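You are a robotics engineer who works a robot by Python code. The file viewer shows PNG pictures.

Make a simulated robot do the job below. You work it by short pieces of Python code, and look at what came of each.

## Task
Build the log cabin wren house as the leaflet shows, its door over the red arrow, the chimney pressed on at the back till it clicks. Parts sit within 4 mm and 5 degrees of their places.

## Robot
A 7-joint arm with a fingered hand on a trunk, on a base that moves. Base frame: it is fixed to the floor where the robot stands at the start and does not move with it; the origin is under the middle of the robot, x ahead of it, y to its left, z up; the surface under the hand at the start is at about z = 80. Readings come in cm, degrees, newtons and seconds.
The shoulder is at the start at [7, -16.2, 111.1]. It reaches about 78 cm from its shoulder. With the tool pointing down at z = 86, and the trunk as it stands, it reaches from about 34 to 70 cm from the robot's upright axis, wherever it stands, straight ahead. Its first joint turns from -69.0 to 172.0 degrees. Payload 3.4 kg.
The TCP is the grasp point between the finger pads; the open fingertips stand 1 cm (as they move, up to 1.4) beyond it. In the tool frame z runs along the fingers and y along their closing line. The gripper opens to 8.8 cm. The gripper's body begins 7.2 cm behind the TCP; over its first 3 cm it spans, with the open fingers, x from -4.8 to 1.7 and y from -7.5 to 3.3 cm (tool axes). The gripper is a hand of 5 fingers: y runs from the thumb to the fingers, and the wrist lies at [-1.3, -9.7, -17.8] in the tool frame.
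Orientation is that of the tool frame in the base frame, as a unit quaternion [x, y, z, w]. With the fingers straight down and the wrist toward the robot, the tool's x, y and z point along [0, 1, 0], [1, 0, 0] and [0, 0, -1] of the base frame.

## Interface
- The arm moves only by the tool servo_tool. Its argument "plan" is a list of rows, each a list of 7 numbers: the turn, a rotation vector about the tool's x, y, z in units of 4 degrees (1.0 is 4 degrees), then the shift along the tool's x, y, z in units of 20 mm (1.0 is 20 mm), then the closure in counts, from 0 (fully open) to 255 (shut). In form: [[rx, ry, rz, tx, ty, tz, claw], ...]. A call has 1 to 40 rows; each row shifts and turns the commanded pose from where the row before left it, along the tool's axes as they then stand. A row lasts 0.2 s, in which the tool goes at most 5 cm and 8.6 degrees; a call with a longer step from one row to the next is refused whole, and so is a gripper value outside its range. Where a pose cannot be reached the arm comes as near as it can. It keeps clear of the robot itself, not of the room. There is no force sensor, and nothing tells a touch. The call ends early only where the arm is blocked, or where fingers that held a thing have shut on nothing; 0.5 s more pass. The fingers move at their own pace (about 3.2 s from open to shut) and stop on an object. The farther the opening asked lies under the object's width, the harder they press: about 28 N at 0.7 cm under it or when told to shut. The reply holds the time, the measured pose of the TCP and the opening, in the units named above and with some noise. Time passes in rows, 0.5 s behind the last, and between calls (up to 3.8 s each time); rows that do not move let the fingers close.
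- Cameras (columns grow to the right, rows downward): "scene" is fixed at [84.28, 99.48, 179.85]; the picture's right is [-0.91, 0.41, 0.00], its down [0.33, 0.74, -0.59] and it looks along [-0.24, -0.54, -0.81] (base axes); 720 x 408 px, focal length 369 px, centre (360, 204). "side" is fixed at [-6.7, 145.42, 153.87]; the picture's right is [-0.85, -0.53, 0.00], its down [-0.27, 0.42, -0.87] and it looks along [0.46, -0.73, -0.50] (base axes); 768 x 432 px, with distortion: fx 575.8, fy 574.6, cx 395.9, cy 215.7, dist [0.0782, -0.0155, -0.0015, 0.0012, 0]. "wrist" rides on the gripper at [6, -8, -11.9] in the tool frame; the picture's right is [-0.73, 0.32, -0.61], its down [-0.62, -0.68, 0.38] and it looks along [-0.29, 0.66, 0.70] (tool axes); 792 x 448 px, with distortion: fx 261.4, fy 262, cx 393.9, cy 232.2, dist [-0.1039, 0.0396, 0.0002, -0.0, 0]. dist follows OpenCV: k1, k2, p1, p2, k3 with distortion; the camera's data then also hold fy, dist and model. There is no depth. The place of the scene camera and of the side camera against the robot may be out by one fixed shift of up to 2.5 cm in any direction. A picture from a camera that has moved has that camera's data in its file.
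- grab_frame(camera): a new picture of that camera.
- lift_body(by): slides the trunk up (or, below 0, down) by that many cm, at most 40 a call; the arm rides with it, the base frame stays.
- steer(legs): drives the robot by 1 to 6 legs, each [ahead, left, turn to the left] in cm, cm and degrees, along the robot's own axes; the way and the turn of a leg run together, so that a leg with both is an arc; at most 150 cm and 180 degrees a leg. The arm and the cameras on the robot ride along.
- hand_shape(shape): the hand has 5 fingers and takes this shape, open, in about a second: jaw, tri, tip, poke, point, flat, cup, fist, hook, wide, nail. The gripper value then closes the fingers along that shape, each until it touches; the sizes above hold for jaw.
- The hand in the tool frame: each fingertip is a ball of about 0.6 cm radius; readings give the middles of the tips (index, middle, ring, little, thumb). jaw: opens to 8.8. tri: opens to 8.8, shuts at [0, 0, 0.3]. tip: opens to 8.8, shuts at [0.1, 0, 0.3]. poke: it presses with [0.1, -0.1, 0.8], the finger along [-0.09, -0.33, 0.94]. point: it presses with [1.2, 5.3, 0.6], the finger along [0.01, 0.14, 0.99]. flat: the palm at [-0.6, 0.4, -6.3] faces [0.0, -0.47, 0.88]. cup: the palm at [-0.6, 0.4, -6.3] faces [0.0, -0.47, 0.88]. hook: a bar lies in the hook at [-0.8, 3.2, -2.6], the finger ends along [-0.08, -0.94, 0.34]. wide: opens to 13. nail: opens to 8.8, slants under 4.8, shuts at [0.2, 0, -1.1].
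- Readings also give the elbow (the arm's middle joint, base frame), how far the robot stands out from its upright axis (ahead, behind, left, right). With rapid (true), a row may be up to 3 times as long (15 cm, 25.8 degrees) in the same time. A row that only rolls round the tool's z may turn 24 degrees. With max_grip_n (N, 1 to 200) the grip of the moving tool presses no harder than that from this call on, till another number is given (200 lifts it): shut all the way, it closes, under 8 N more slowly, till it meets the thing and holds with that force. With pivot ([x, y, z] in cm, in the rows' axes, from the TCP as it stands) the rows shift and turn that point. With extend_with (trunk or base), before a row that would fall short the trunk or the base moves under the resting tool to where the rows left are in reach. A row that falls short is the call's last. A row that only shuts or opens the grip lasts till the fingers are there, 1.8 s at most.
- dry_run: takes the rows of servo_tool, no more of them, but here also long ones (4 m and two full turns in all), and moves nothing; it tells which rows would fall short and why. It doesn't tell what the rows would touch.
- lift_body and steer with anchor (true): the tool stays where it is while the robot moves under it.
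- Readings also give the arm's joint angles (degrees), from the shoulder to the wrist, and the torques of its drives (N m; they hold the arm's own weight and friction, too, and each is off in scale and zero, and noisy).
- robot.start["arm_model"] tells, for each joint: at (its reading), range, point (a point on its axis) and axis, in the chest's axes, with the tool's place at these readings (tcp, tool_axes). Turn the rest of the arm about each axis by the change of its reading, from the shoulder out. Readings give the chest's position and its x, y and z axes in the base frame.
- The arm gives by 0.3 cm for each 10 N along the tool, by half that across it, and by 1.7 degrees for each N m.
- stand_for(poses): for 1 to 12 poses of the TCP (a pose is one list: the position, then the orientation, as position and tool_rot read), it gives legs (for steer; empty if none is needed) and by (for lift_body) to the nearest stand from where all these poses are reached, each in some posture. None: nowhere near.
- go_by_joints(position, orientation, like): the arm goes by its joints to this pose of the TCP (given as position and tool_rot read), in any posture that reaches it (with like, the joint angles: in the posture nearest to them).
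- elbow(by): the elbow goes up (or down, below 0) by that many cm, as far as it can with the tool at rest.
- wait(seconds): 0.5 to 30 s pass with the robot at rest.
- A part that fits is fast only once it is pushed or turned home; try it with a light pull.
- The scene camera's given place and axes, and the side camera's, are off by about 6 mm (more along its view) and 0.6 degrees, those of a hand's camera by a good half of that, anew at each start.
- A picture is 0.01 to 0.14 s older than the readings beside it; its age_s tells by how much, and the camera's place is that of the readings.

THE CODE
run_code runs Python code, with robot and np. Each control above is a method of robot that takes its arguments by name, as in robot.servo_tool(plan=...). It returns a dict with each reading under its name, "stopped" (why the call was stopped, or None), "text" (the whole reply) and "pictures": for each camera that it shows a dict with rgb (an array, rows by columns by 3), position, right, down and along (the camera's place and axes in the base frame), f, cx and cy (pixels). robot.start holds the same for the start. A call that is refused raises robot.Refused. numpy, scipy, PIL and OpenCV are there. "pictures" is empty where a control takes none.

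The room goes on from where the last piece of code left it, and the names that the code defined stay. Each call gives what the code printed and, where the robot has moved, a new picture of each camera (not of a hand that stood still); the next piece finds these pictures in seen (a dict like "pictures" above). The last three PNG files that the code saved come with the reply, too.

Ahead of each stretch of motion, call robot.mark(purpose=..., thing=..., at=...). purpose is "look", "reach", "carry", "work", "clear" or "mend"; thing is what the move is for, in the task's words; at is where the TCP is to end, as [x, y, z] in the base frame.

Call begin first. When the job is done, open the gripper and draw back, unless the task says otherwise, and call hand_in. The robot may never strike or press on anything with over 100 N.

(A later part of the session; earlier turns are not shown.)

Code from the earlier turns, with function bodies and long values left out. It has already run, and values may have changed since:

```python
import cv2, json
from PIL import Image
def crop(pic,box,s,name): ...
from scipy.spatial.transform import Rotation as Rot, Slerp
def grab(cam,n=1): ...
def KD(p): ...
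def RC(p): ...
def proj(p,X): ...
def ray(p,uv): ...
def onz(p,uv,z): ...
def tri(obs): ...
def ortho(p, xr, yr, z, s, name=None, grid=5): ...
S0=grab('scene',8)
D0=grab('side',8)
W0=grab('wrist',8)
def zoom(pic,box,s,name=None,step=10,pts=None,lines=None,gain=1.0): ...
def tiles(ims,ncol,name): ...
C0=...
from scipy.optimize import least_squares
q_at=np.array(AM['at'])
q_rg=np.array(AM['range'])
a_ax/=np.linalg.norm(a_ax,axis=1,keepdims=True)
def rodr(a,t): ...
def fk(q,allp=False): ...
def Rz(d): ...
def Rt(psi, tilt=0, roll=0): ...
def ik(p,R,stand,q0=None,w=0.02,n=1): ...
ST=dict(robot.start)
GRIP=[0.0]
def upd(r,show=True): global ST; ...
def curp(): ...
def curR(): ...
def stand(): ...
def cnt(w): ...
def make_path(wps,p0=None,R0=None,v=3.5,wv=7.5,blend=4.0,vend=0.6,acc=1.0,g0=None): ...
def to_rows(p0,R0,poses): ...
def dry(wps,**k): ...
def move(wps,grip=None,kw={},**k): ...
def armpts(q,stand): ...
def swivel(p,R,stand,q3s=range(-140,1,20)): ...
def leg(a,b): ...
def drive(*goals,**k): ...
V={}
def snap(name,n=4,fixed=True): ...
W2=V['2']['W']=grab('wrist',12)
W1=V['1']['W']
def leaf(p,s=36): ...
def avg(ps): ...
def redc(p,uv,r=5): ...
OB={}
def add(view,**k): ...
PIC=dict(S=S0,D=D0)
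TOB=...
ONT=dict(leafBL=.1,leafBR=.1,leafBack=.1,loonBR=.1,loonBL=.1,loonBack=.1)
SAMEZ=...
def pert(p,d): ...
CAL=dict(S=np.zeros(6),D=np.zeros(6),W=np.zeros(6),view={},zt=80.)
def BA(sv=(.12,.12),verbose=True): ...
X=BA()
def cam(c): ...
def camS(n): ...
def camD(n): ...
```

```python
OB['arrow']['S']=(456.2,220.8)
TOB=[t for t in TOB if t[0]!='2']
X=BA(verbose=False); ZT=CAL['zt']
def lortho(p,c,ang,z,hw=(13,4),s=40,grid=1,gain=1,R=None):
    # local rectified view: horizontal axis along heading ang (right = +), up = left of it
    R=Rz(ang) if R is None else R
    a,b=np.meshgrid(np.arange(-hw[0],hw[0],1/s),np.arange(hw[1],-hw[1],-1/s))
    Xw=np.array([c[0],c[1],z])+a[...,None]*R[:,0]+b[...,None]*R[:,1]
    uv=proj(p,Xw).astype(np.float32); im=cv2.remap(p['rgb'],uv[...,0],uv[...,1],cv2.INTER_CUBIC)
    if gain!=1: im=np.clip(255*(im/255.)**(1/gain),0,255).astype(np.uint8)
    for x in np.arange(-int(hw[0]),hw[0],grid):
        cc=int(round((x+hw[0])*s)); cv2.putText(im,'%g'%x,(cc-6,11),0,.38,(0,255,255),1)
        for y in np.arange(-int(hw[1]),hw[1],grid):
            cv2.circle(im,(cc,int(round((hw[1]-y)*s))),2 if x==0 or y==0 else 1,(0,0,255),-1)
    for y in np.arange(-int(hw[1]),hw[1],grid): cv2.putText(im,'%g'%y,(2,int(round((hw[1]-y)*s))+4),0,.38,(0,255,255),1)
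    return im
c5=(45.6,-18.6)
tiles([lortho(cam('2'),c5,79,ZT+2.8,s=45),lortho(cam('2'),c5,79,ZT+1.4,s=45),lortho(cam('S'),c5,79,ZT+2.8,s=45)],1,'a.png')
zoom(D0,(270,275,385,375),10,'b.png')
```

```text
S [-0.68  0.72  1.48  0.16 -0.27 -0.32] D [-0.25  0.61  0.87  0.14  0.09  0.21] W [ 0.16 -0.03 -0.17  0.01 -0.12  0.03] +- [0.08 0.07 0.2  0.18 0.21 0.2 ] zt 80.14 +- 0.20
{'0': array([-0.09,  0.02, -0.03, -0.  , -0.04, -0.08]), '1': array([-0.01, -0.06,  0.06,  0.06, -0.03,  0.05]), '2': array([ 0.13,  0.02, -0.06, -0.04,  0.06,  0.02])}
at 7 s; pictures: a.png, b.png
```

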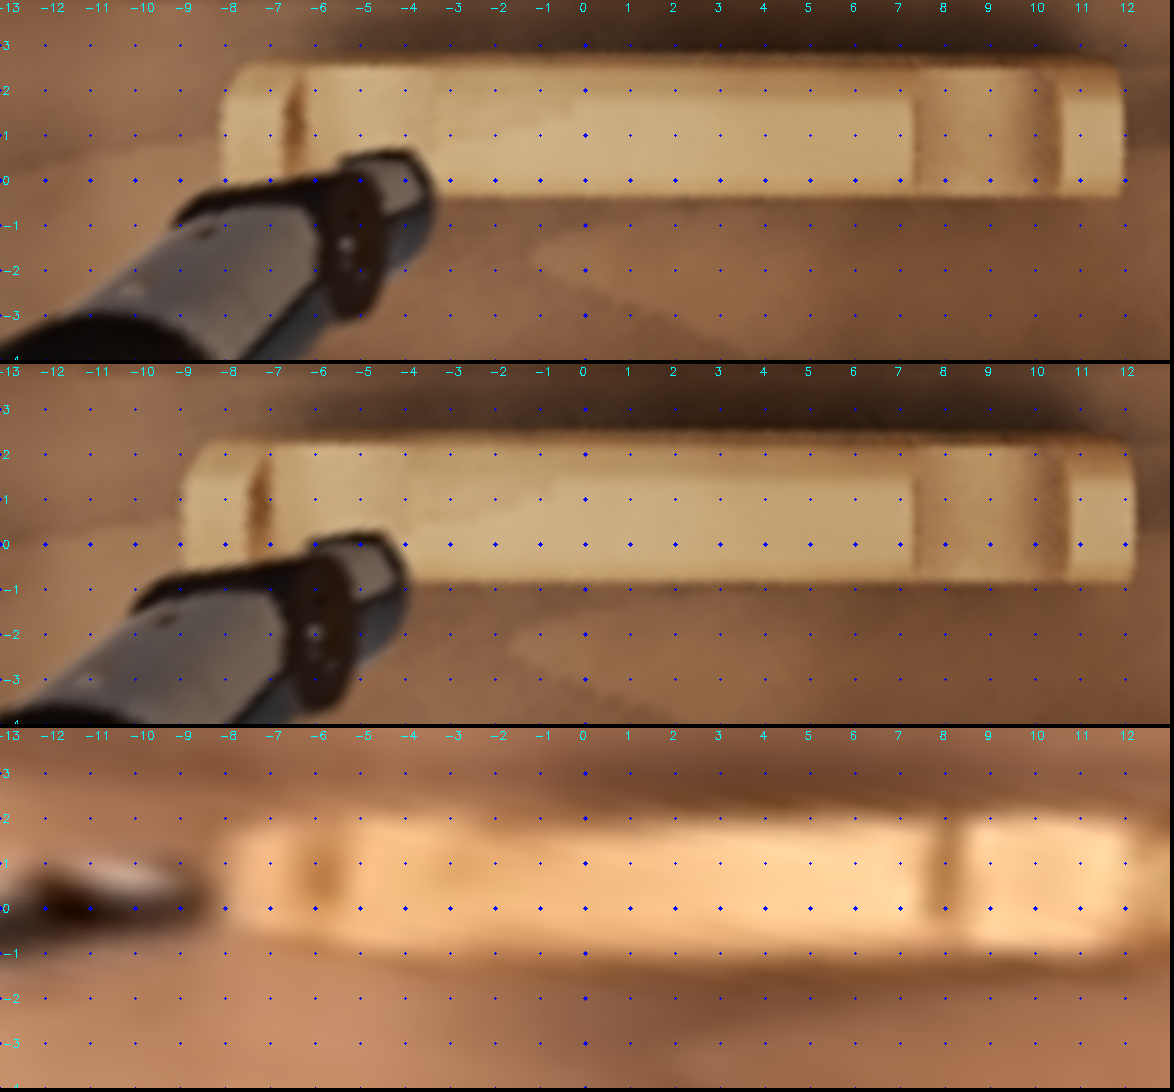

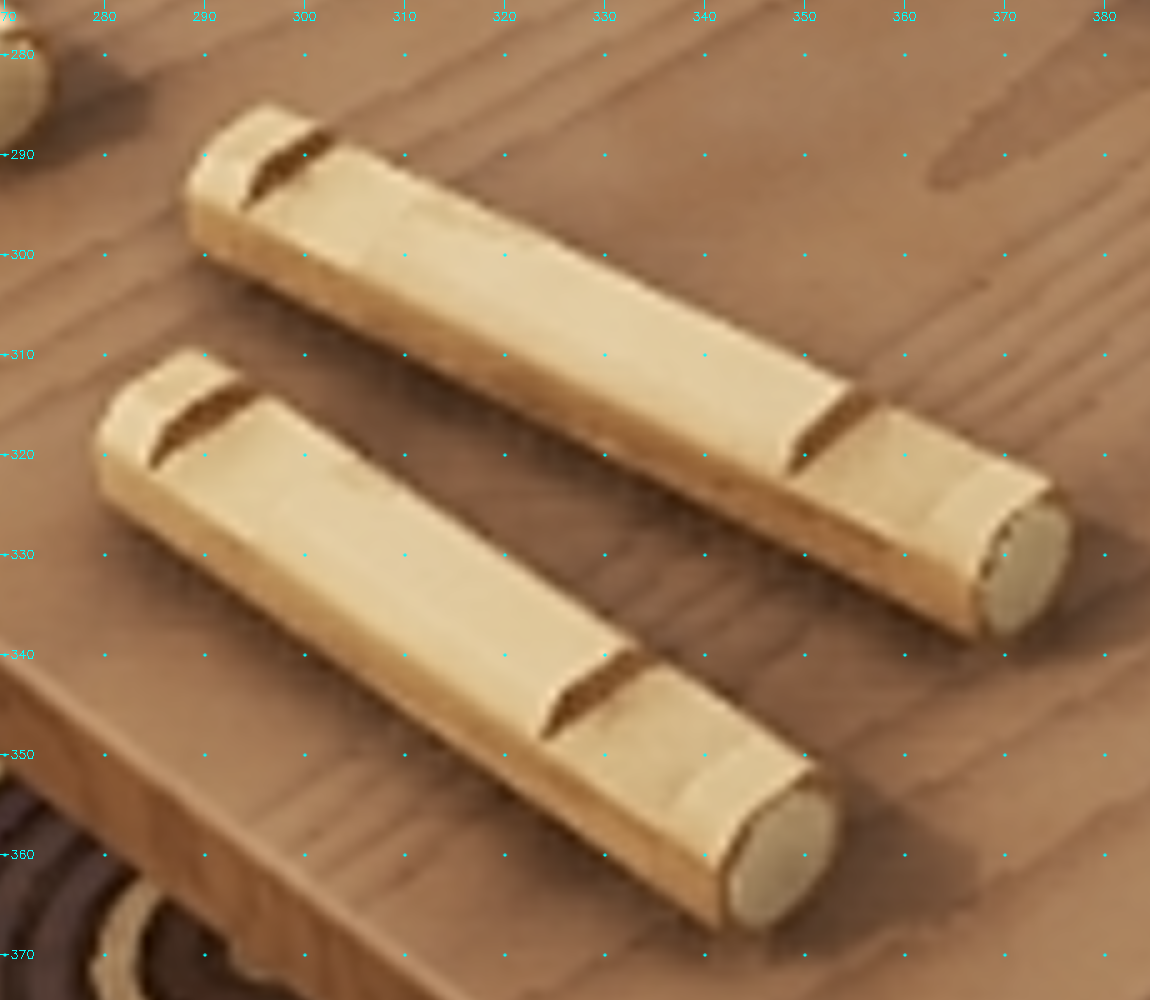

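```python
from scipy.spatial import ConvexHull
from scipy.ndimage import map_coordinates, gaussian_filter
DIM=dict(W=3.0,H=2.6,Tf=1.6,Nw=3.4,E=1.5,SL=14.0,SS=11.0,BW=22.,BD=20.,BH=1.2)
def prism(poly,x0,x1): return np.array([[x,y,z] for x in (x0,x1) for y,z in poly])
def logmodel(kind,d=None,half=False):
    d=d or DIM; w,h,t,nw=d['W']/2,d['H']/2,d['Tf']/2,d['Nw']/2; s=(d['SL'] if kind in('L','door') else d['SS'])/2; l=s+nw+d['E']; q=h/2
    octa=[(-w,-q),(-w,q),(-t,h),(t,h),(w,q),(w,-q),(t,-h),(-t,-h)]; core=[(-w,-q),(-w,q),(w,q),(w,-q)]
    if half: octa=[(-w,0),(-w,q),(-t,h),(t,h),(w,q),(w,0)]; core=[(-w,0),(-w,q),(w,q),(w,0)]
    segs=[(-l,-s-nw),(-s+nw,s-nw),(s+nw,l)]
    sol=[prism(octa,a,b) for a,b in segs]+[prism(core,-l,l)]
    E=[]
    for y,z in core: E.append([(-l,y,z),(l,y,z)])
    for sg in ((1,) if half else (1,-1)):
        for a,b in segs:
            for y in(-t,t): E.append([(a,y,sg*h),(b,y,sg*h)])
            for x in(a,b):
                pl=[(-w,sg*q),(-t,sg*h),(t,sg*h),(w,sg*q)]
                for i in range(3): E.append([(x,*pl[i]),(x,*pl[i+1])])
                if abs(x)<l-1e-6: E.append([(x,-w,sg*q),(x,w,sg*q)])
    for x in(-l,l):
        for y in(-w,w): E.append([(x,y,0 if half else -q),(x,y,q)])
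    return np.array(E,float),sol
def xf(m,p,R): return m[0]@R.T+p,[s@R.T+p for s in m[1]]
def join(*ms): return np.concatenate([m[0] for m in ms]),sum([m[1] for m in ms],[])
def prismodel(poly,x0,x1):
    E=[];n=len(poly)
    for i in range(n):
        E.append([(x0,*poly[i]),(x1,*poly[i])])
        for x in(x0,x1): E.append([(x,*poly[i]),(x,*poly[(i+1)%n])])
    return np.array(E,float),[prism(poly,x0,x1)]
def basemodel(d=None):
    d=d or DIM; b=d['BW']/2
    m=prismodel([(-b,-d['BH']),(-b,0),(b,0),(b,-d['BH'])],-d['BD']/2,d['BD']/2)
    hl=logmodel('S',d,True)
    return join(m,xf(hl,[0,d['SL']/2,0],np.eye(3)),xf(hl,[0,-d['SL']/2,0],np.eye(3)))
def visible(Xp,c,sols,eps=.03):
    vis=np.ones(len(Xp),bool); D=c-Xp
    for s in sols:
        eq=ConvexHull(s).equations; n=eq[:,:3]; num=-(Xp@n.T+eq[:,3]+eps); den=D@n.T
        with np.errstate(all='ignore'): t=num/den
        t0=np.where(den<0,t,0).max(1).clip(0); t1=np.where(den>0,t,1).min(1).clip(None,1)
        vis&=~(t0<t1)
    return vis
def handmask(view):
    st=V[view]['st']; p=pert(V[view]['W'],CAL['W']); T=np.array(st['fingertips'])@Rot.from_quat(st['tool_rot']).as_matrix().T+st['position']; uv=proj(p,T)
    m=np.zeros((448,792),np.uint8)
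    cv2.fillPoly(m,[np.array([(450,190),(470,176),(500,176),(625,228),(700,205),(792,196),(792,448),(540,448),(545,400),(485,335),(425,357),(398,345),(392,315),(420,262),(415,215)])],1)
    I=lambda a:(int(a[0]),int(a[1]))
    for i,k in zip(range(4),[(420,215),(435,235),(450,245),(470,250)]): cv2.line(m,I(uv[i]),k,1,26)
    cv2.line(m,I(uv[4]),(372,int(.5*uv[4][1]+170)),1,36); cv2.line(m,(376,int(.5*uv[4][1]+170)),(415,325),1,50)
    return m
def samples(E,step=.3):
    idx=[];tt=[]
    for i,(a,b) in enumerate(E):
        L=np.linalg.norm(b-a); n=max(1,int(L/(step if L<4 else step*1.7)))
        for t in (np.arange(n)+.5)/n: idx.append(i);tt.append(t)
    return np.array(idx),np.array(tt)
def wire(p,m,occ=[],col=(0,0,255),mask=None):
    E=m[0]; out=[]
    idx,tt=samples(E,.2); Xp=E[idx,0]+(E[idx,1]-E[idx,0])*tt[:,None]; vis=visible(Xp,p['position'],m[1]+occ)
    n=np.bincount(idx)[idx]; dX=(E[idx,1]-E[idx,0])*(.3/n)[:,None]
    a=proj(p,Xp-dX); b=proj(p,Xp+dX)
    for i in np.where(vis)[0]:
        if mask is not None:
            u,v=a[i].round().astype(int) if np.abs(a[i]).max()<3000 else (-1,-1)
            if 0<=u<792 and 0<=v<448 and mask[v,u]: continue
        out.append(([a[i],b[i]],col))
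    return out
def efit(build,x0,sig,views,occ=[],iters=(4,3,2,1.5,1.5),thr=4,verbose=True,step=.3):
    """build(x)->model; views: list of (pic,mask,weight)"""
    x=np.array(x0,float); x0=x.copy(); sig=np.array(sig,float)
    ims=[gaussian_filter(p['rgb'].astype(float),(.5,.5,0)) for p,_,_ in views]
    idx,tt=samples(build(x)[0],step)
    pts=lambda E:E[idx,0]+(E[idx,1]-E[idx,0])*tt[:,None]
    for rng in iters:
        E,sol=build(x); Xp=pts(E); T=E[idx,1]-E[idx,0]; T/=np.linalg.norm(T,axis=1,keepdims=True)+1e-9; M=[]
        for (p,mask,wt),im in zip(views,ims):
            uv=proj(p,Xp); t=proj(p,Xp+.05*T)-uv; ln=np.linalg.norm(t,axis=1,keepdims=True); t/=ln+1e-9; n=np.c_[-t[:,1],t[:,0]]
            h,w=im.shape[:2]; dd=Xp-p['position']
            ok=(uv[:,0]>5)&(uv[:,0]<w-6)&(uv[:,1]>5)&(uv[:,1]<h-6)&(dd@p['along']>.4*np.linalg.norm(dd,axis=1))
            ii=np.where(ok)[0]; ii=ii[visible(Xp[ii],p['position'],sol+occ)]
            if mask is not None: ii=ii[mask[uv[ii,1].round().astype(int),uv[ii,0].round().astype(int)]==0]
            if not len(ii): M.append((ii,np.zeros((0,2)),np.zeros((0,2)),np.zeros(0))); continue
            ss=np.arange(-rng-.75,rng+.76,.25); G=0
            for o in(-1,0,1):
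                Q=uv[ii,None]+n[ii,None]*ss[None,:,None]+o*t[ii,None]
                G=G+np.stack([map_coordinates(im[...,c],[Q[...,1],Q[...,0]],order=1,mode='nearest') for c in range(3)],-1)/3
            g=np.linalg.norm(G[:,4:]-G[:,:-4],axis=-1); s2=ss[2:-2]
            k=(g*np.exp(-.5*(s2/(1.2*rng))**2)).argmax(1); ar=np.arange(len(ii))
            for _ in range(4):
                kk=k.clip(1,len(s2)-2); k=kk+np.argmax(np.stack([g[ar,kk-1],g[ar,kk],g[ar,kk+1]]),0)-1
            good=(k>0)&(k<len(s2)-1)&(g[ar,k]>thr)
            wgt=np.sqrt(np.clip(g[ar,k]/30,0,1)*np.clip(ln[ii,0]/.05*step/3,0,1))*wt
            M.append((ii[good],(uv[ii]+n[ii]*s2[k][:,None])[good],n[ii][good],wgt[good]))
        def f(x):
            Xp=pts(build(x)[0]); r=[]
            for (p,_,_),(ii,q,n,wg) in zip(views,M):
                if len(ii):
                    e=((proj(p,Xp[ii])-q)*n).sum(1); r.append(wg*np.sign(e)*np.sqrt(np.log1p((e/.6)**2))*.6/.7)
            return np.concatenate(r+[(x-x0)/sig])
        s=least_squares(f,x,x_scale=sig,max_nfev=15); x=s.x
    sd=np.sqrt(np.diag(np.linalg.inv(s.jac.T@s.jac)))
    if verbose:
        Xp=pts(build(x)[0])
        print('fit',x,'sd',sd,[(len(ii),round(float(np.median(np.abs(((proj(p,Xp[ii])-q)*n).sum(1)))),2)) for (p,_,_),(ii,q,n,wg) in zip(views,M) if len(ii)])
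    return x
def show(p,m,s=None,name=None,occ=[],pad=10,mask=None,box=None,extra=[],size=700,gain=1):
    uv=proj(p,m[0].reshape(-1,3)); h,w=p['rgb'].shape[:2]; uv=uv[uv[:,0]>-2000]
    box=box or (max(0,uv[:,0].min()-pad),max(0,uv[:,1].min()-pad),min(w,uv[:,0].max()+pad),min(h,uv[:,1].max()+pad))
    s=s or size/max(box[2]-box[0],box[3]-box[1])
    return zoom(p,box,s,name,step=0,lines=wire(p,m,occ,mask=mask)+extra,gain=gain)
WV=lambda n,w=1:(cam(n),handmask(n),w)
LG={'1':['S',47.9,85.9,-9.5],'2':['L',50.2,77.8,-3.5],'3':['L',76.5,75.4,-11.5],'4':['S',33.0,22.7,1],'5':['L',45.2,-16.7,79],'6':['door',99.7,37.5,81],'7':['S',107.3,35,80.5],'8':['S',50.3,-54,-8]}
# start from end midpoints in the scene picture
ends={'1':((436.5,351),(502,335.5)),'2':((410.5,333.5),(481.5,307)),'3':((312.5,361.5),(392.5,345)),'4':((383,168.5),(427.5,155)),'6':((228.5,234),(233,295)),'7':((201.5,240),(202,293.5))}
for k,(a,b) in ends.items():
    A,B=onz(cam('S'),[a,b],ZT+2.4); ang=np.degrees(np.arctan2(*(B-A)[1::-1])); ang=(ang+45)%180-45
    LG[k][1:]=[*(A+B)[:2]/2,ang]; print(k,np.round(LG[k][1:],1),np.linalg.norm(B-A).round(1))
keys=['1','2','3','4','5','7']; dk=['W','H','Tf','Nw','E','SL','SS']
def b(x):
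    d=dict(DIM); d.update(zip(dk,x[:7]))
    return join(*[xf(logmodel(LG[k][0],d),[x[8+3*i],x[9+3*i],x[7]+d['H']/2],Rz(x[10+3*i])) for i,k in enumerate(keys)])
x=efit(b,[DIM[k] for k in dk]+[ZT]+sum([LG[k][1:] for k in keys],[]),[.3]*7+[.1]+[.5,.5,2]*6,[(cam('S'),None,1),(cam('D'),None,1),WV('2'),WV('1')])
d=dict(DIM); d.update(zip(dk,x[:7])); 
mm=lambda i:xf(logmodel(LG[keys[i]][0],d),[x[8+3*i],x[9+3*i],x[7]+d['H']/2],Rz(x[10+3*i]))
tiles([show(cam('2'),mm(4)),show(cam('D'),join(mm(0),mm(1))),show(cam('S'),join(mm(0),mm(1))),show(cam('1'),mm(4))],2,'a.png')
```

```text
1 [ 48.8  85.6 -11.3] 17.6
2 [50.9 78.2 -4.1] 20.7
3 [ 76.6  76.  -12.6] 20.2
4 [34.4 24.3 -2.1] 17.3
6 [99.1 38.9 81.5] 20.2
7 [106.8  36.4  80.9] 17.5
fit [  3.     2.5    2.46   3.34   1.32  14.03  10.95  80.17  48.63  85.35
 -10.16  50.82  77.83  -3.73  76.68  75.63 -11.98  34.17  23.53   0.64
  45.16 -16.54  78.87 107.11  36.38  80.26] sd [0.01 0.04 0.03 0.03 0.02 0.03 0.04 0.03 0.03 0.02 0.19 0.03 0.02 0.19
 0.03 0.02 0.18 0.04 0.04 0.34 0.01 0.02 0.07 0.03 0.03 0.27] [(1461, 0.49), (1431, 0.27), (206, 0.27), (399, 0.44)]
at 7 s; pictures: a.png
```

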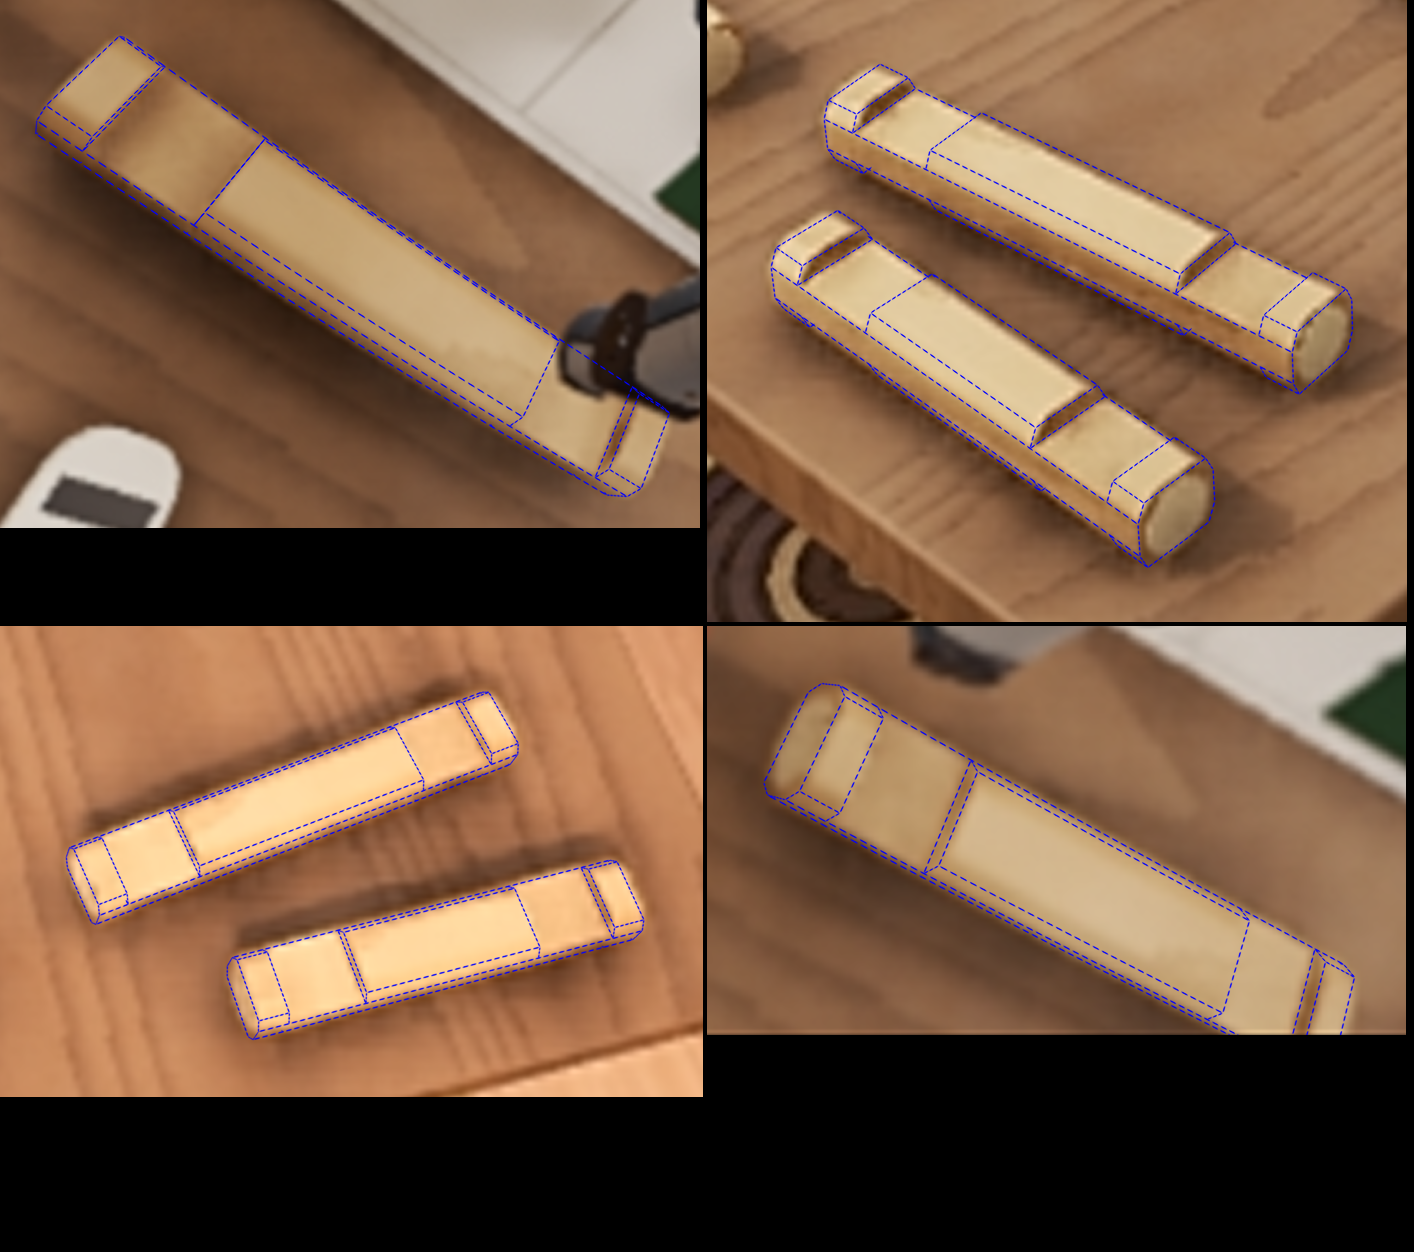

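```python
DIM.update(W=3.0,H=2.7,Tf=1.8,Nw=3.4,E=1.3,SL=14.,SS=11.)
for i,k in enumerate(keys): LG[k][1:]=list(x[8+3*i:11+3*i])
def grip(g,n=1,**kw):
    r=upd(robot.servo_tool(plan=[[0,0,0,0,0,0,float(g)]]*n,**kw)); GRIP[0]=float(g); print(r['fingertips']); return r
robot.mark(purpose='reach',thing='long log (step 2)',at=[45.2,-16.5,81.7])
move([([45.16,-16.54,87],Rt(-11.1),cnt(5)),([45.16,-16.54,81.75],Rt(-11.1),cnt(4.6))])
snap('3')
r=grip(255,max_grip_n=12)
snap('4')
print(r['text'])
tiles([zoom(V['3']['W'],(150,130,520,400),3,step=20),zoom(V['4']['W'],(150,130,520,400),3,step=20)],1,'a.png')
```

```text
t 9.0 stop None p [45.19, -16.3, 81.9] ypr [-11.45  -0.23   0.1 ] w 4.54 q [77.0, 52.4, -113.7, 95.7, -148.4, 40.8, -99.2] base [-2.71, 16.33, -10.4] cz 120.36 elb [17.02, -26.76, 114.58]
t 10.8 stop None p [45.2, -16.28, 81.94] ypr [-11.28  -0.23   0.1 ] w 2.25 q [77.0, 52.4, -113.7, 95.7, -148.4, 40.8, -99.2] base [-2.71, 16.33, -10.4] cz 120.36 elb [17.02, -26.76, 114.58]
[[0.38, 1.58, 0.41], [-0.92, 1.57, 0.21], [-2.25, 1.64, -0.05], [-3.6, 1.31, -0.99], [0.09, -2.16, 0.18]]
time: 10.8
position: [45.2, -16.28, 81.94]
tool_rot: [0.773, 0.634, 0.002, 0.001]
gripper_width: 2.25
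shape: jaw
fingertips: [[0.38, 1.58, 0.41], [-0.92, 1.57, 0.21], [-2.25, 1.64, -0.05], [-3.6, 1.31, -0.99], [0.09, -2.16, 0.18]]
joint angles: [77.0, 52.4, -113.7, 95.7, -148.4, 40.8, -99.2]
joint torques: [11.02, 1.77, 3.51, 0.54, -0.28, -0.08, 0.1]
elbow: [17.02, -26.76, 114.58]
joints allow a turn about the tool's z of: [120.0, -30.0]
trunk travel left (down, up): [-68.7, 25.3]
robot x, y, heading: [-2.71, 16.33, -10.4]
stands out: [58.1, 26.1, 26.1, 46.5]
chest position: [-2.87, 16.27, 120.36]
chest axes: [[0.9838, -0.1794, -0.0008], [0.1794, 0.9838, 0.0019], [0.0004, -0.002, 1.0]]
at 11 s; pictures: scene, wrist, side, a.png
```

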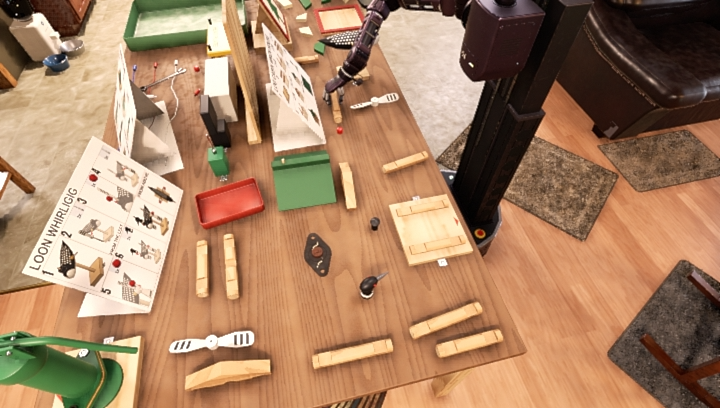

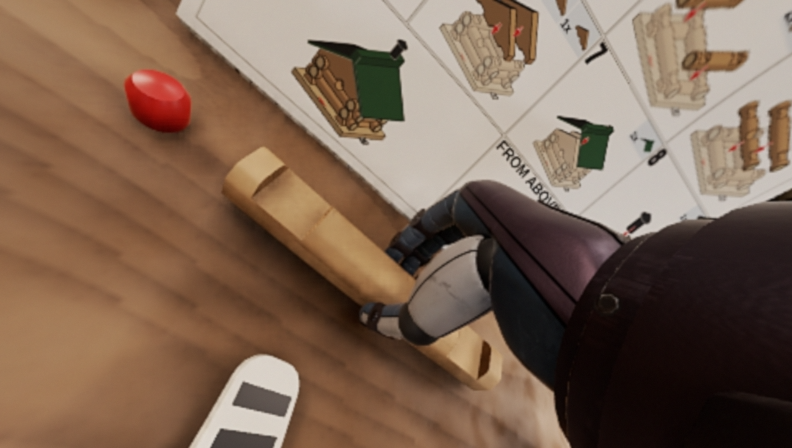

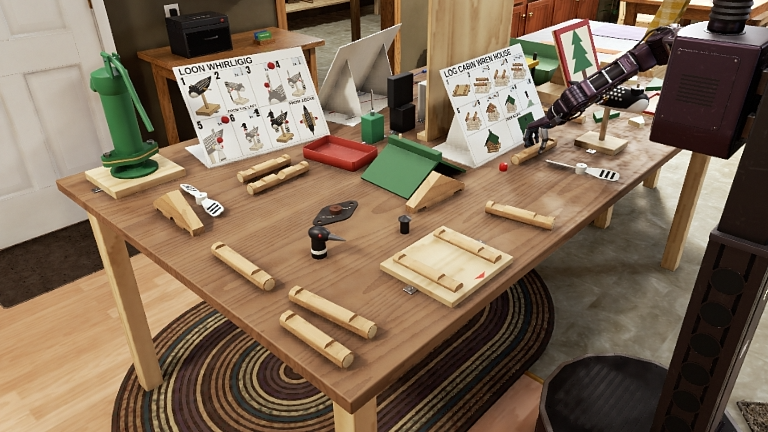

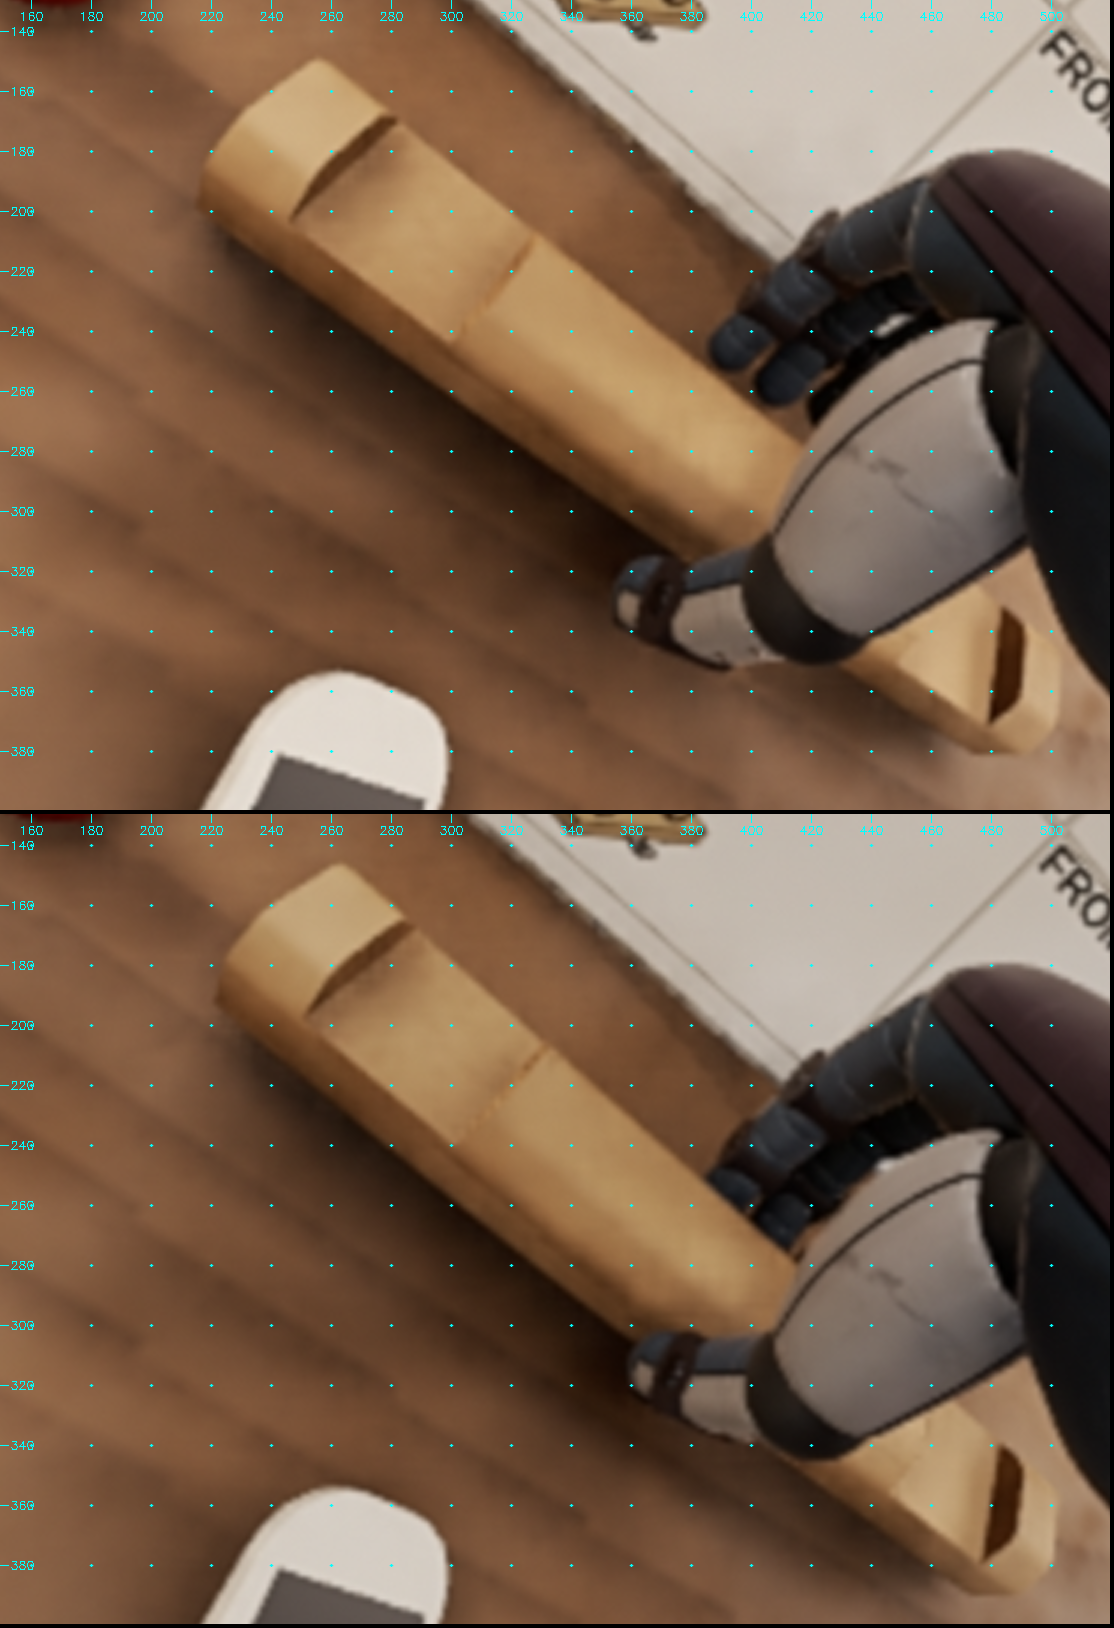

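```python
DIM.update(W=2.8,H=2.8,Tf=1.4)
def b(x):
    d=dict(DIM); d.update(zip(dk,x[:7]))
    return xf(logmodel('L',d),[x[8],x[9],x[7]+d['H']/2],Rz(x[10]))
x=efit(b,[DIM[k] for k in dk]+[ZT]+LG['5'][1:],[.15,.1,.1,.2,.2,.02,.1]+[.3]+[.5,.5,2],[WV('3')],iters=(6,4,3,2,2,1.5),step=.2)
m=b(x)
tiles([show(cam('3'),m,box=(205,140,345,260)),show(cam('3'),m,box=(420,310,515,390))],2,'a.png')
im=leaf(cam('3'),30); Image.fromarray(im[60:680,600:]).save('b.png')
```

```text
fit [  2.96   2.94   1.76   3.31   1.37  13.99  11.    79.77  45.31 -16.41
  79.05] sd [0.02 0.04 0.03 0.02 0.02 0.02 0.1  0.04 0.02 0.01 0.06] [(243, 0.29)]
at 11 s; pictures: a.png, b.png
```

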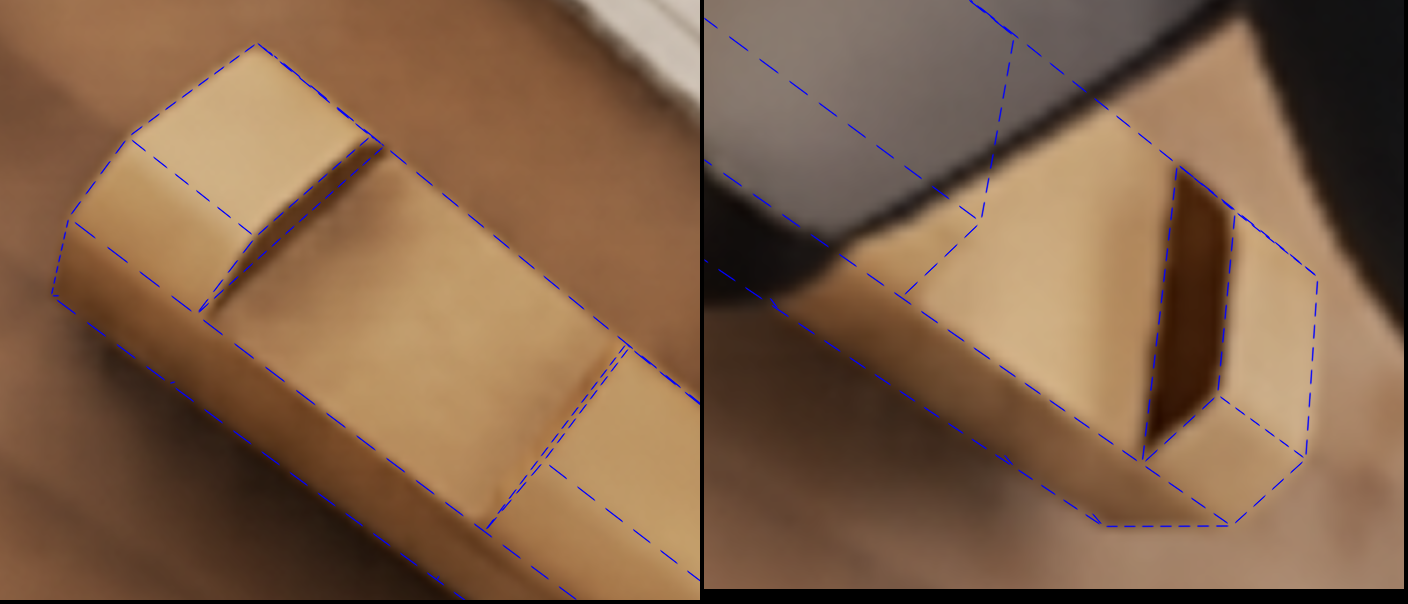

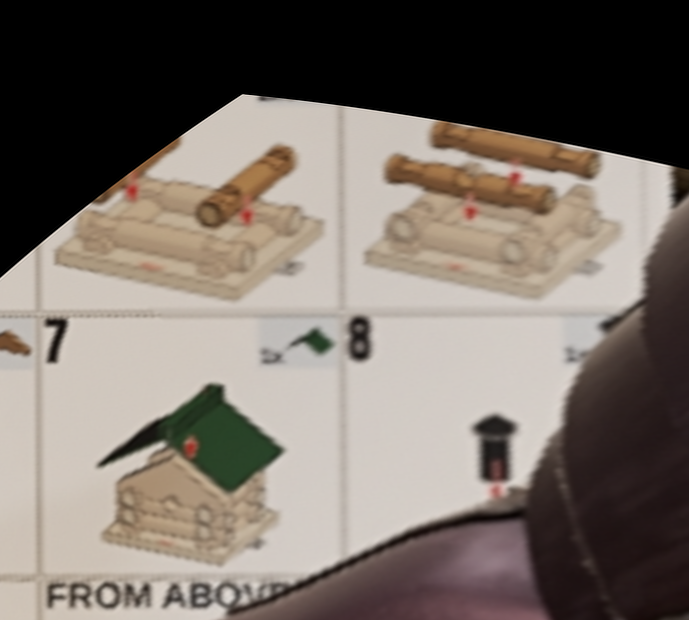

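```python
DIM.update(W=2.9,H=2.75,Tf=1.75,Nw=3.33,E=1.335)
FX=lambda:[(cam('S'),None,1),(cam('D'),None,1)]
def b(x):
    d=dict(DIM); d.update(BW=x[4],BD=x[5],BH=x[6]); return xf(basemodel(d),x[:3],Rz(x[3]))
x=efit(b,[40.1,50.4,81.33,-10.7,22,20,1.2],[.3,.3,.2,1,.2,.2,.2],FX(),iters=(2,1.5,1.5))
CB=x[:4].copy()
def cab(a,b_,z=0): return CB[:3]+Rz(CB[3])@[a,b_,z]
def margin(q): return np.minimum(q-q_rg[:,0],q_rg[:,1]-q)
poses=[('back',cab(5.5,0,2),-10.7),('front',cab(-5.5,0,2),-10.7),('frontH',cab(-5.5,0,12),-10.7),('left',cab(0,7,3),79.3),('right',cab(0,-7,3),79.3),('rightH',cab(0,-7,12),79.3),('#2',[50.8,77.8,82],86.3),('#4',[34.2,23.5,82],90.6)]
for a,b_ in [(-48,10),(-48,16),(-52,14),(-45,12)]:
    s=(*cab(a,b_)[:2],-10.7,120); print(a,b_,np.round(s,1))
    for n,p,psi in poses:
        q,e=ik(p,Rt(psi),s,q0=ST['joint angles']); print('   ',n,q.round(0),'%.2f'%e,margin(q).min().round(0))
```

```text
fit [ 40.08  50.46  81.39 -10.63  22.03  19.95   1.36] sd [0.02 0.04 0.03 0.12 0.06 0.05 0.05] [(660, 0.25), (616, 0.25)]
-48 10 [ -5.3  69.1 -10.7 120. ]
    back [  75.   36. -108.   98. -148.   58.  -92.] 0.00 16.0
    front [  76.   42. -117.  123. -160.   72.  -75.] 0.00 4.0
    frontH [ 101.   41. -125.  134. -143.   72.  -71.] 0.00 9.0
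    left [  98.   20. -147.   87. -164.  -20. -118.] 1.81 0.0
    right [  93.   40. -147.   81. -164.  -33. -134.] 4.89 0.0
    rightH [ 104.   44. -147.   88. -164.  -37. -129.] 7.68 0.0
    #2 [  82.  -15. -147.   39. -164.  -36. -101.] 3.36 0.0
    #4 [  70.   41. -147.   22. -164.  -81. -147.] 5.43 0.0
-48 16 [ -4.1  75.  -10.7 120. ]
    back [  70.   46. -100.   99. -148.   54. -102.] 0.00 16.0
    front [  70.   55. -109.  124. -162.   65.  -86.] 0.00 2.0
    frontH [  91.   59. -113.  135. -145.   70.  -89.] 0.00 9.0
    left [  96.   30. -147.   88. -164.  -23. -126.] 3.09 0.0
    right [  89.   43. -147.   67. -164.  -49. -136.] 5.87 0.0
    rightH [  96.   44. -147.   63. -164.  -64. -128.] 8.83 0.0
    #2 [  85.   -7. -147.   47. -164.  -36. -105.] 2.50 0.0
    #4 [  68.   44. -147.   17. -164.  -81. -150.] 5.89 0.0
-52 14 [ -8.4  73.8 -10.7 120. ]
    back [  73.   38. -103.   88. -143.   50. -105.] 0.00 21.0
    front [  68.   49. -103.  116. -157.   64.  -91.] 0.00 7.0
    frontH [  94.   51. -115.  126. -141.   67.  -89.] 0.00 14.0
    left [  94.   23. -147.   75. -164.  -31. -120.] 2.79 0.0
    right [  86.   34. -147.   53. -164.  -57. -129.] 4.85 0.0
    rightH [  93.   35. -147.   49. -164.  -71. -121.] 7.29 0.0
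    #2 [  79.  -11. -147.   31. -164.  -42. -104.] 4.17 0.0
    #4 [  68.   40. -147.   12. -164.  -81. -146.] 6.01 0.0
-45 12 [ -1.9  70.6 -10.7 120. ]
    back [  73.   42. -106.  106. -152.   61.  -91.] 0.00 12.0
    front [  81.   44. -127.  129. -164.   72.  -68.] 0.13 0.0
    frontH [ 101.   46. -127.  141. -147.   75.  -70.] 0.00 3.0
    left [  99.   26. -147.   96. -164.  -14. -122.] 2.00 0.0
    right [  94.   47. -147.   89. -164.  -28. -139.] 5.63 0.0
    rightH [ 104.   51. -147.   95. -164.  -32. -134.] 8.91 0.0
    #2 [  87.  -12. -147.   52. -164.  -31. -102.] 2.05 0.0
    #4 [  69.   46. -147.   25. -164.  -81. -150.] 5.87 0.0
at 11 s; pictures: none, as the robot has not moved
```

```python
# analytic IK over the elbow's swivel
def axes0():
    R=np.eye(3);out=[]
    for i in range(7): out.append(R@a_ax[i]); R=R@rodr(a_ax[i],np.radians(-q_at[i]))
    return np.array(out)
AX0=axes0(); print(AX0.round(2).tolist())
p0_,Rt0_,P0_=fk(np.zeros(7),True); SH=np.array([6.89,-16.05,.03]); EL=P0_[3]-SH; WR=P0_[5]-SH; EL[1]=WR[1]=0; WT=Rt0_.T@(P0_[5]-p0_)
SG=np.round(AX0).sum(1); AXN=''.join('XYZ'[i] for i in np.abs(AX0).argmax(1)); print(AXN,SG,WT)
_q4=np.linspace(2,144,600); _w=np.array([EL+rodr(np.round(AX0[3]),np.radians(a))@(WR-EL) for a in _q4]); _d=np.linalg.norm(_w,axis=1); _i=_d.argmax(); print(_q4[_i],_d[_i],_d[-1])
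PH=np.radians(np.arange(0,181,5.))
def aik(p,R,stand):
    """returns q[branch,swivel,7], margin[branch,swivel], elbow[swivel]; swivel 0 = elbow down, 90 = out, 180 = up"""
    bx,by,h,cz=stand
    pc=Rz(-h)@(np.array(p,float)-[bx,by,cz]); Rc=Rz(-h)@R; w=pc+Rc@WT-SH; d=np.linalg.norm(w)
    if d>_d[_i] or d<_d[-1]: return np.zeros((2,len(PH),7)),np.full((2,len(PH)),-99.),np.zeros((len(PH),3))
    q4=np.interp(-d,-_d[_i:],_q4[_i:]); R4=rodr(np.round(AX0[3]),np.radians(q4)); w0=EL+R4@(WR-EL)
    a0=w0/np.linalg.norm(w0); b0=EL-a0*(a0@EL); b0/=np.linalg.norm(b0); F0=np.c_[a0,b0,np.cross(a0,b0)]
    a=w/d; dn=np.array([0,0,-1.]); dn-=a*(a@dn); dn/=np.linalg.norm(dn); out=np.cross(dn,a)
    bb=np.cos(PH)[:,None]*dn+np.sin(PH)[:,None]*out
    Rs=np.stack([np.tile(a,(len(PH),1)),bb,np.cross(a,bb)],-1)@F0.T
    qs=Rot.from_matrix(Rs).as_euler(AXN[:3],degrees=True)*SG[:3]
    Rw=np.swapaxes(Rs@R4,1,2)@Rc@Rt0_.T
    qw=Rot.from_matrix(Rw).as_euler(AXN[4:],degrees=True)*SG[4:]
    wrap=lambda x:(x+180)%360-180
    qw2=np.c_[wrap(qw[:,0]+180),-qw[:,1],wrap(qw[:,2]+180)]
    if qw[0,1]<0: qw,qw2=qw2,qw
    Q=np.stack([np.c_[qs,np.full(len(PH),q4),k] for k in(qw,qw2)])
    mg=np.minimum(margin(Q).min(-1),(_d[_i]-d)*5)
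    return Q,mg,(Rs@EL+SH)@Rz(h).T+[bx,by,cz]
Q,mg,el=aik(curp(),curR(),stand()); i=np.abs(Q[0]-ST['joint angles']).sum(1).argmin(); print(np.degrees(PH[i]),Q[0,i],el[i],ST['elbow'])
for cz in(120,130):
  for pos in([48,-12,85],[45,-25,85]):
    print('cz',cz,pos)
    for psi in range(-120,121,30):
        Q,mg,el=aik(pos,Rt(psi),(0,0,0,cz)); s=''
        for br in(0,1):
            i=mg[br].argmax(); ok=np.degrees(PH[mg[br]>0]); s+=' | sw %3d [%s] m %3d %s'%(np.degrees(PH[i]),'%d..%d'%(ok.min(),ok.max()) if len(ok) else '',mg[br,i],Q[br,i].round().astype(int).tolist())
        print('%4d'%psi,s)
```

```text
[[0.0, -1.0, 0.0], [-1.0, 0.0, -0.0], [0.0, -0.0, -1.0], [-0.0, -1.0, 0.0], [0.0, -0.0, -1.0], [-0.0, -1.0, 0.0], [0.0, -0.0, -1.0]]
YXZYZYZ [-1. -1. -1. -1. -1. -1. -1.] [ -1.26  -9.69 -17.78]
11.482470784641068 57.278915247901175 23.478788124157617
110.0 [  75.6    52.75 -112.23   95.5  -148.42   40.63 -100.28] [ 16.59 -26.89 114.16] [17.02, -26.76, 114.58]
cz 120 [48, -12, 85]
-120  | sw 140 [140..140] m   0 [95, 4, -143, 71, -65, 81, -6] | sw 145 [] m   0 [97, 2, -147, 71, 119, -78, 173]
 -90  | sw 140 [135..140] m   3 [99, 5, -144, 86, -85, 74, -14] | sw 140 [135..140] m   3 [99, 5, -144, 86, 95, -74, 166]
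 -60  | sw 135 [125..140] m   5 [99, 12, -141, 101, -110, 72, -23] | sw 135 [125..140] m   5 [99, 12, -141, 101, 70, -72, 157]
 -30  | sw 125 [110..135] m   9 [95, 25, -135, 111, -136, 71, -43] | sw 125 [110..135] m   9 [95, 25, -135, 111, 44, -71, 137]
   0  | sw 110 [59..135] m  11 [85, 42, -121, 114, -152, 61, -80] | sw 115 [59..135] m  20 [89, 39, -127, 114, 28, -59, 105]
  30  | sw  80 [50..130] m  25 [49, 51, -72, 110, -138, 53, -146] | sw  90 [29..130] m  34 [61, 52, -88, 110, 41, -47, 43]
  60  | sw  59 [40..135] m  16 [34, 42, -43, 99, -113, 63, 155] | sw  95 [40..135] m  44 [67, 51, -93, 99, 81, -36, -15]
  90  | sw 105 [55..135] m  36 [78, 44, -107, 85, -58, 44, 110] | sw 105 [55..130] m  36 [78, 44, -107, 85, 122, -44, -70]
 120  | sw 119 [80..140] m  20 [87, 31, -124, 69, -35, 61, 71] | sw 119 [80..135] m  19 [87, 31, -124, 69, 145, -61, -109]
cz 120 [45, -25, 85]
-120  | sw 135 [135..135] m   2 [98, 27, -142, 87, -82, 79, -6] | sw 140 [] m  -1 [100, 24, -147, 87, 102, -75, 173]
 -90  | sw 135 [130..135] m   2 [101, 29, -145, 101, -103, 75, -15] | sw 135 [130..135] m   2 [101, 29, -145, 101, 77, -75, 165]
 -60  | sw 130 [119..130] m   3 [100, 38, -143, 113, -129, 74, -30] | sw 130 [119..130] m   3 [100, 38, -143, 113, 51, -74, 150]
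 -30  | sw 119 [90..130] m  12 [93, 53, -134, 119, -151, 67, -58] | sw 119 [90..130] m  12 [93, 53, -134, 119, 29, -67, 122]
   0  | sw  80 [35..125] m  14 [23, 63, -44, 117, -150, 61, -127] | sw  95 [35..125] m  26 [48, 69, -77, 117, 29, -54, 67]
  30  | sw 115 [35..125] m  23 [87, 69, -124, 109, -128, 22, -146] | sw  85 [35..125] m  35 [26, 67, -46, 109, 60, -44, 7]
  60  | sw 105 [50..130] m  41 [69, 68, -97, 96, -71, 35, 130] | sw 105 [50..130] m  46 [69, 68, -97, 96, 109, -35, -50]
  90  | sw 115 [70..135] m  29 [84, 58, -117, 82, -43, 51, 86] | sw 110 [70..135] m  27 [78, 60, -109, 82, 131, -53, -91]
 120  | sw 125 [100..140] m  13 [89, 46, -129, 69, -35, 68, 58] | sw 125 [100..140] m  13 [89, 46, -129, 69, 145, -68, -122]
cz 130 [48, -12, 85]
-120  | sw 135 [135..140] m   1 [77, 0, -141, 50, -72, 79, -11] | sw 135 [135..140] m   1 [77, 0, -141, 50, 108, -79, 169]
 -90  | sw 130 [125..140] m   5 [80, 5, -138, 69, -97, 75, -16] | sw 130 [125..140] m   5 [80, 5, -138, 69, 83, -75, 164]
 -60  | sw 125 [115..135] m   7 [80, 12, -136, 85, -123, 74, -26] | sw 125 [115..135] m   7 [80, 12, -136, 85, 57, -74, 154]
 -30  | sw 119 [0..135] m  12 [77, 23, -132, 95, -147, 68, -44] | sw 119 [0..135] m  12 [77, 23, -132, 95, 33, -68, 136]
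   0  | sw 115 [] m   0 [73, 34, -125, 98, -164, 53, -71] | sw 110 [0..135] m  27 [69, 36, -119, 98, 16, -54, 104]
  30  | sw  75 [0..115] m  18 [35, 43, -67, 94, -146, 42, -153] | sw  95 [0..135] m  47 [54, 45, -94, 94, 29, -34, 48]
  60  | sw  59 [10..140] m  29 [29, 36, -46, 83, -113, 52, 142] | sw  95 [10..140] m  53 [54, 44, -91, 83, 84, -28, -28]
  90  | sw  95 [40..140] m  32 [58, 37, -91, 67, -65, 47, 99] | sw  95 [40..130] m  32 [58, 37, -91, 67, 115, -47, -81]
 120  | sw 105 [70..145] m  13 [65, 25, -104, 48, -50, 67, 65] | sw 105 [70..135] m  13 [65, 25, -104, 48, 130, -67, -115]
cz 130 [45, -25, 85]
-120  | sw 135 [125..140] m   7 [81, 22, -140, 70, -86, 74, -9] | sw 140 [125..140] m   0 [83, 20, -145, 70, 98, -71, 171]
 -90  | sw 130 [119..140] m   7 [81, 28, -137, 85, -113, 73, -16] | sw 130 [119..140] m   7 [81, 28, -137, 85, 67, -73, 164]
 -60  | sw 125 [110..135] m   8 [78, 37, -134, 97, -139, 72, -31] | sw 125 [110..135] m   8 [78, 37, -134, 97, 41, -72, 149]
 -30  | sw 130 [110..135] m   3 [80, 43, -138, 103, -161, 60, -45] | sw 119 [0..135] m  18 [72, 48, -126, 103, 18, -62, 125]
   0  | sw  59 [35..95] m   4 [4, 43, -25, 101, -159, 54, -147] | sw 110 [0..135] m  40 [55, 60, -102, 101, 12, -41, 87]
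  30  | sw 115 [5..140] m  23 [59, 61, -106, 93, -141, 15, -142] | sw  90 [5..140] m  50 [26, 59, -58, 93, 56, -30, 3]
  60  | sw 105 [29..140] m  49 [50, 59, -87, 80, -66, 30, 115] | sw 105 [29..130] m  49 [50, 59, -87, 80, 114, -30, -65]
  90  | sw 115 [59..145] m  29 [64, 50, -106, 64, -42, 50, 74] | sw 110 [59..135] m  29 [60, 50, -99, 64, 132, -52, -103]
 120  | sw 135 [90..145] m  14 [73, 35, -131, 48, -25, 66, 44] | sw 130 [90..140] m  13 [71, 37, -125, 48, 150, -67, -134]
at 11 s; pictures: none, as the robot has not moved
```

```python
def mB(p,psi,s,br=1,lo=85,tilt=0):
    Q,mg,el=aik(p,Rt(psi,tilt),s); m=np.where(np.degrees(PH)>=lo,mg[br],-99); return m.max()
res=[]
for a in(-42,-45,-48,-51):
  for b_ in(0,4,8,12,16):
    for cz in(120,):
      s=(*cab(a,b_)[:2],-10.6,cz)
      ms=[mB(cab(5.5,0,2),-10.6,s,0),mB(cab(5.5,0,12),-10.6,s,0)]+[mB(p,psi,s) for n,p,psi in poses]
      res.append((min(ms),a,b_,cz,np.round(ms).astype(int).tolist()))
for r_ in sorted(res,reverse=True)[:8]: print(r_)
def inhand(view,kind,x0=None,name=None,model=None,sig=(.3,.3,.3,4,2,3),**k):
    st=V[view]['st']; Rr=Rot.from_quat(st['tool_rot']).as_matrix(); pp=np.array(st['position']); m0=model or logmodel(kind)
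    F=np.diag([1,-1,-1.])
    def T(x): return x[:3],Rot.from_rotvec(np.radians(x[3:])).as_matrix()@F
    def b(x): t,R=T(x); return xf(m0,pp+Rr@t,Rr@R)
    c=pert(V[view]['W'],CAL['W']); mk=handmask(view)
    x=efit(b,x0 if x0 is not None else [0,-.25,.5,0,0,2.5],sig,[(c,mk,1)],**{**dict(iters=(8,6,4,3,2,1.5),step=.2),**k})
    return x,T(x),show(c,b(x),name=name,mask=mk)
h,Th,im=inhand('4','L',[-.1,-.25,.5,0,0,2.5],'a.png')
```

```text
(np.float64(1.5101957415084968), -45, 12, 120, [13, 22, 25, 10, 3, 42, 36, 28, 9, 2])
(np.float64(0.04810218876013295), -45, 8, 120, [15, 20, 22, 7, 5, 41, 37, 32, 0, 11])
(np.float64(0.02387060986955447), -42, 4, 120, [15, 16, 17, 2, 2, 44, 40, 34, 0, 20])
(np.float64(-99.0), -42, 16, 120, [9, 20, 25, 9, -99, 41, 34, 26, 30, -2])
(np.float64(-99.0), -42, 12, 120, [9, 19, 20, 5, -99, 42, 35, 31, 21, 8])
(np.float64(-99.0), -42, 8, 120, [11, 17, 19, 3, -99, 42, 40, 34, 12, 15])
(np.float64(-99.0), -42, 0, 120, [16, 18, 16, 4, 6, 43, 42, 34, -99, 25])
(np.float64(-99.0), -45, 16, 120, [12, 24, 28, 14, 3, 39, 31, 26, 17, -99])
fit [-0.13 -0.04  0.52  0.38  0.69  2.29] sd [0.01 0.02 0.02 0.42 0.19 0.14] [(268, 0.51)]
at 11 s; pictures: a.png
```

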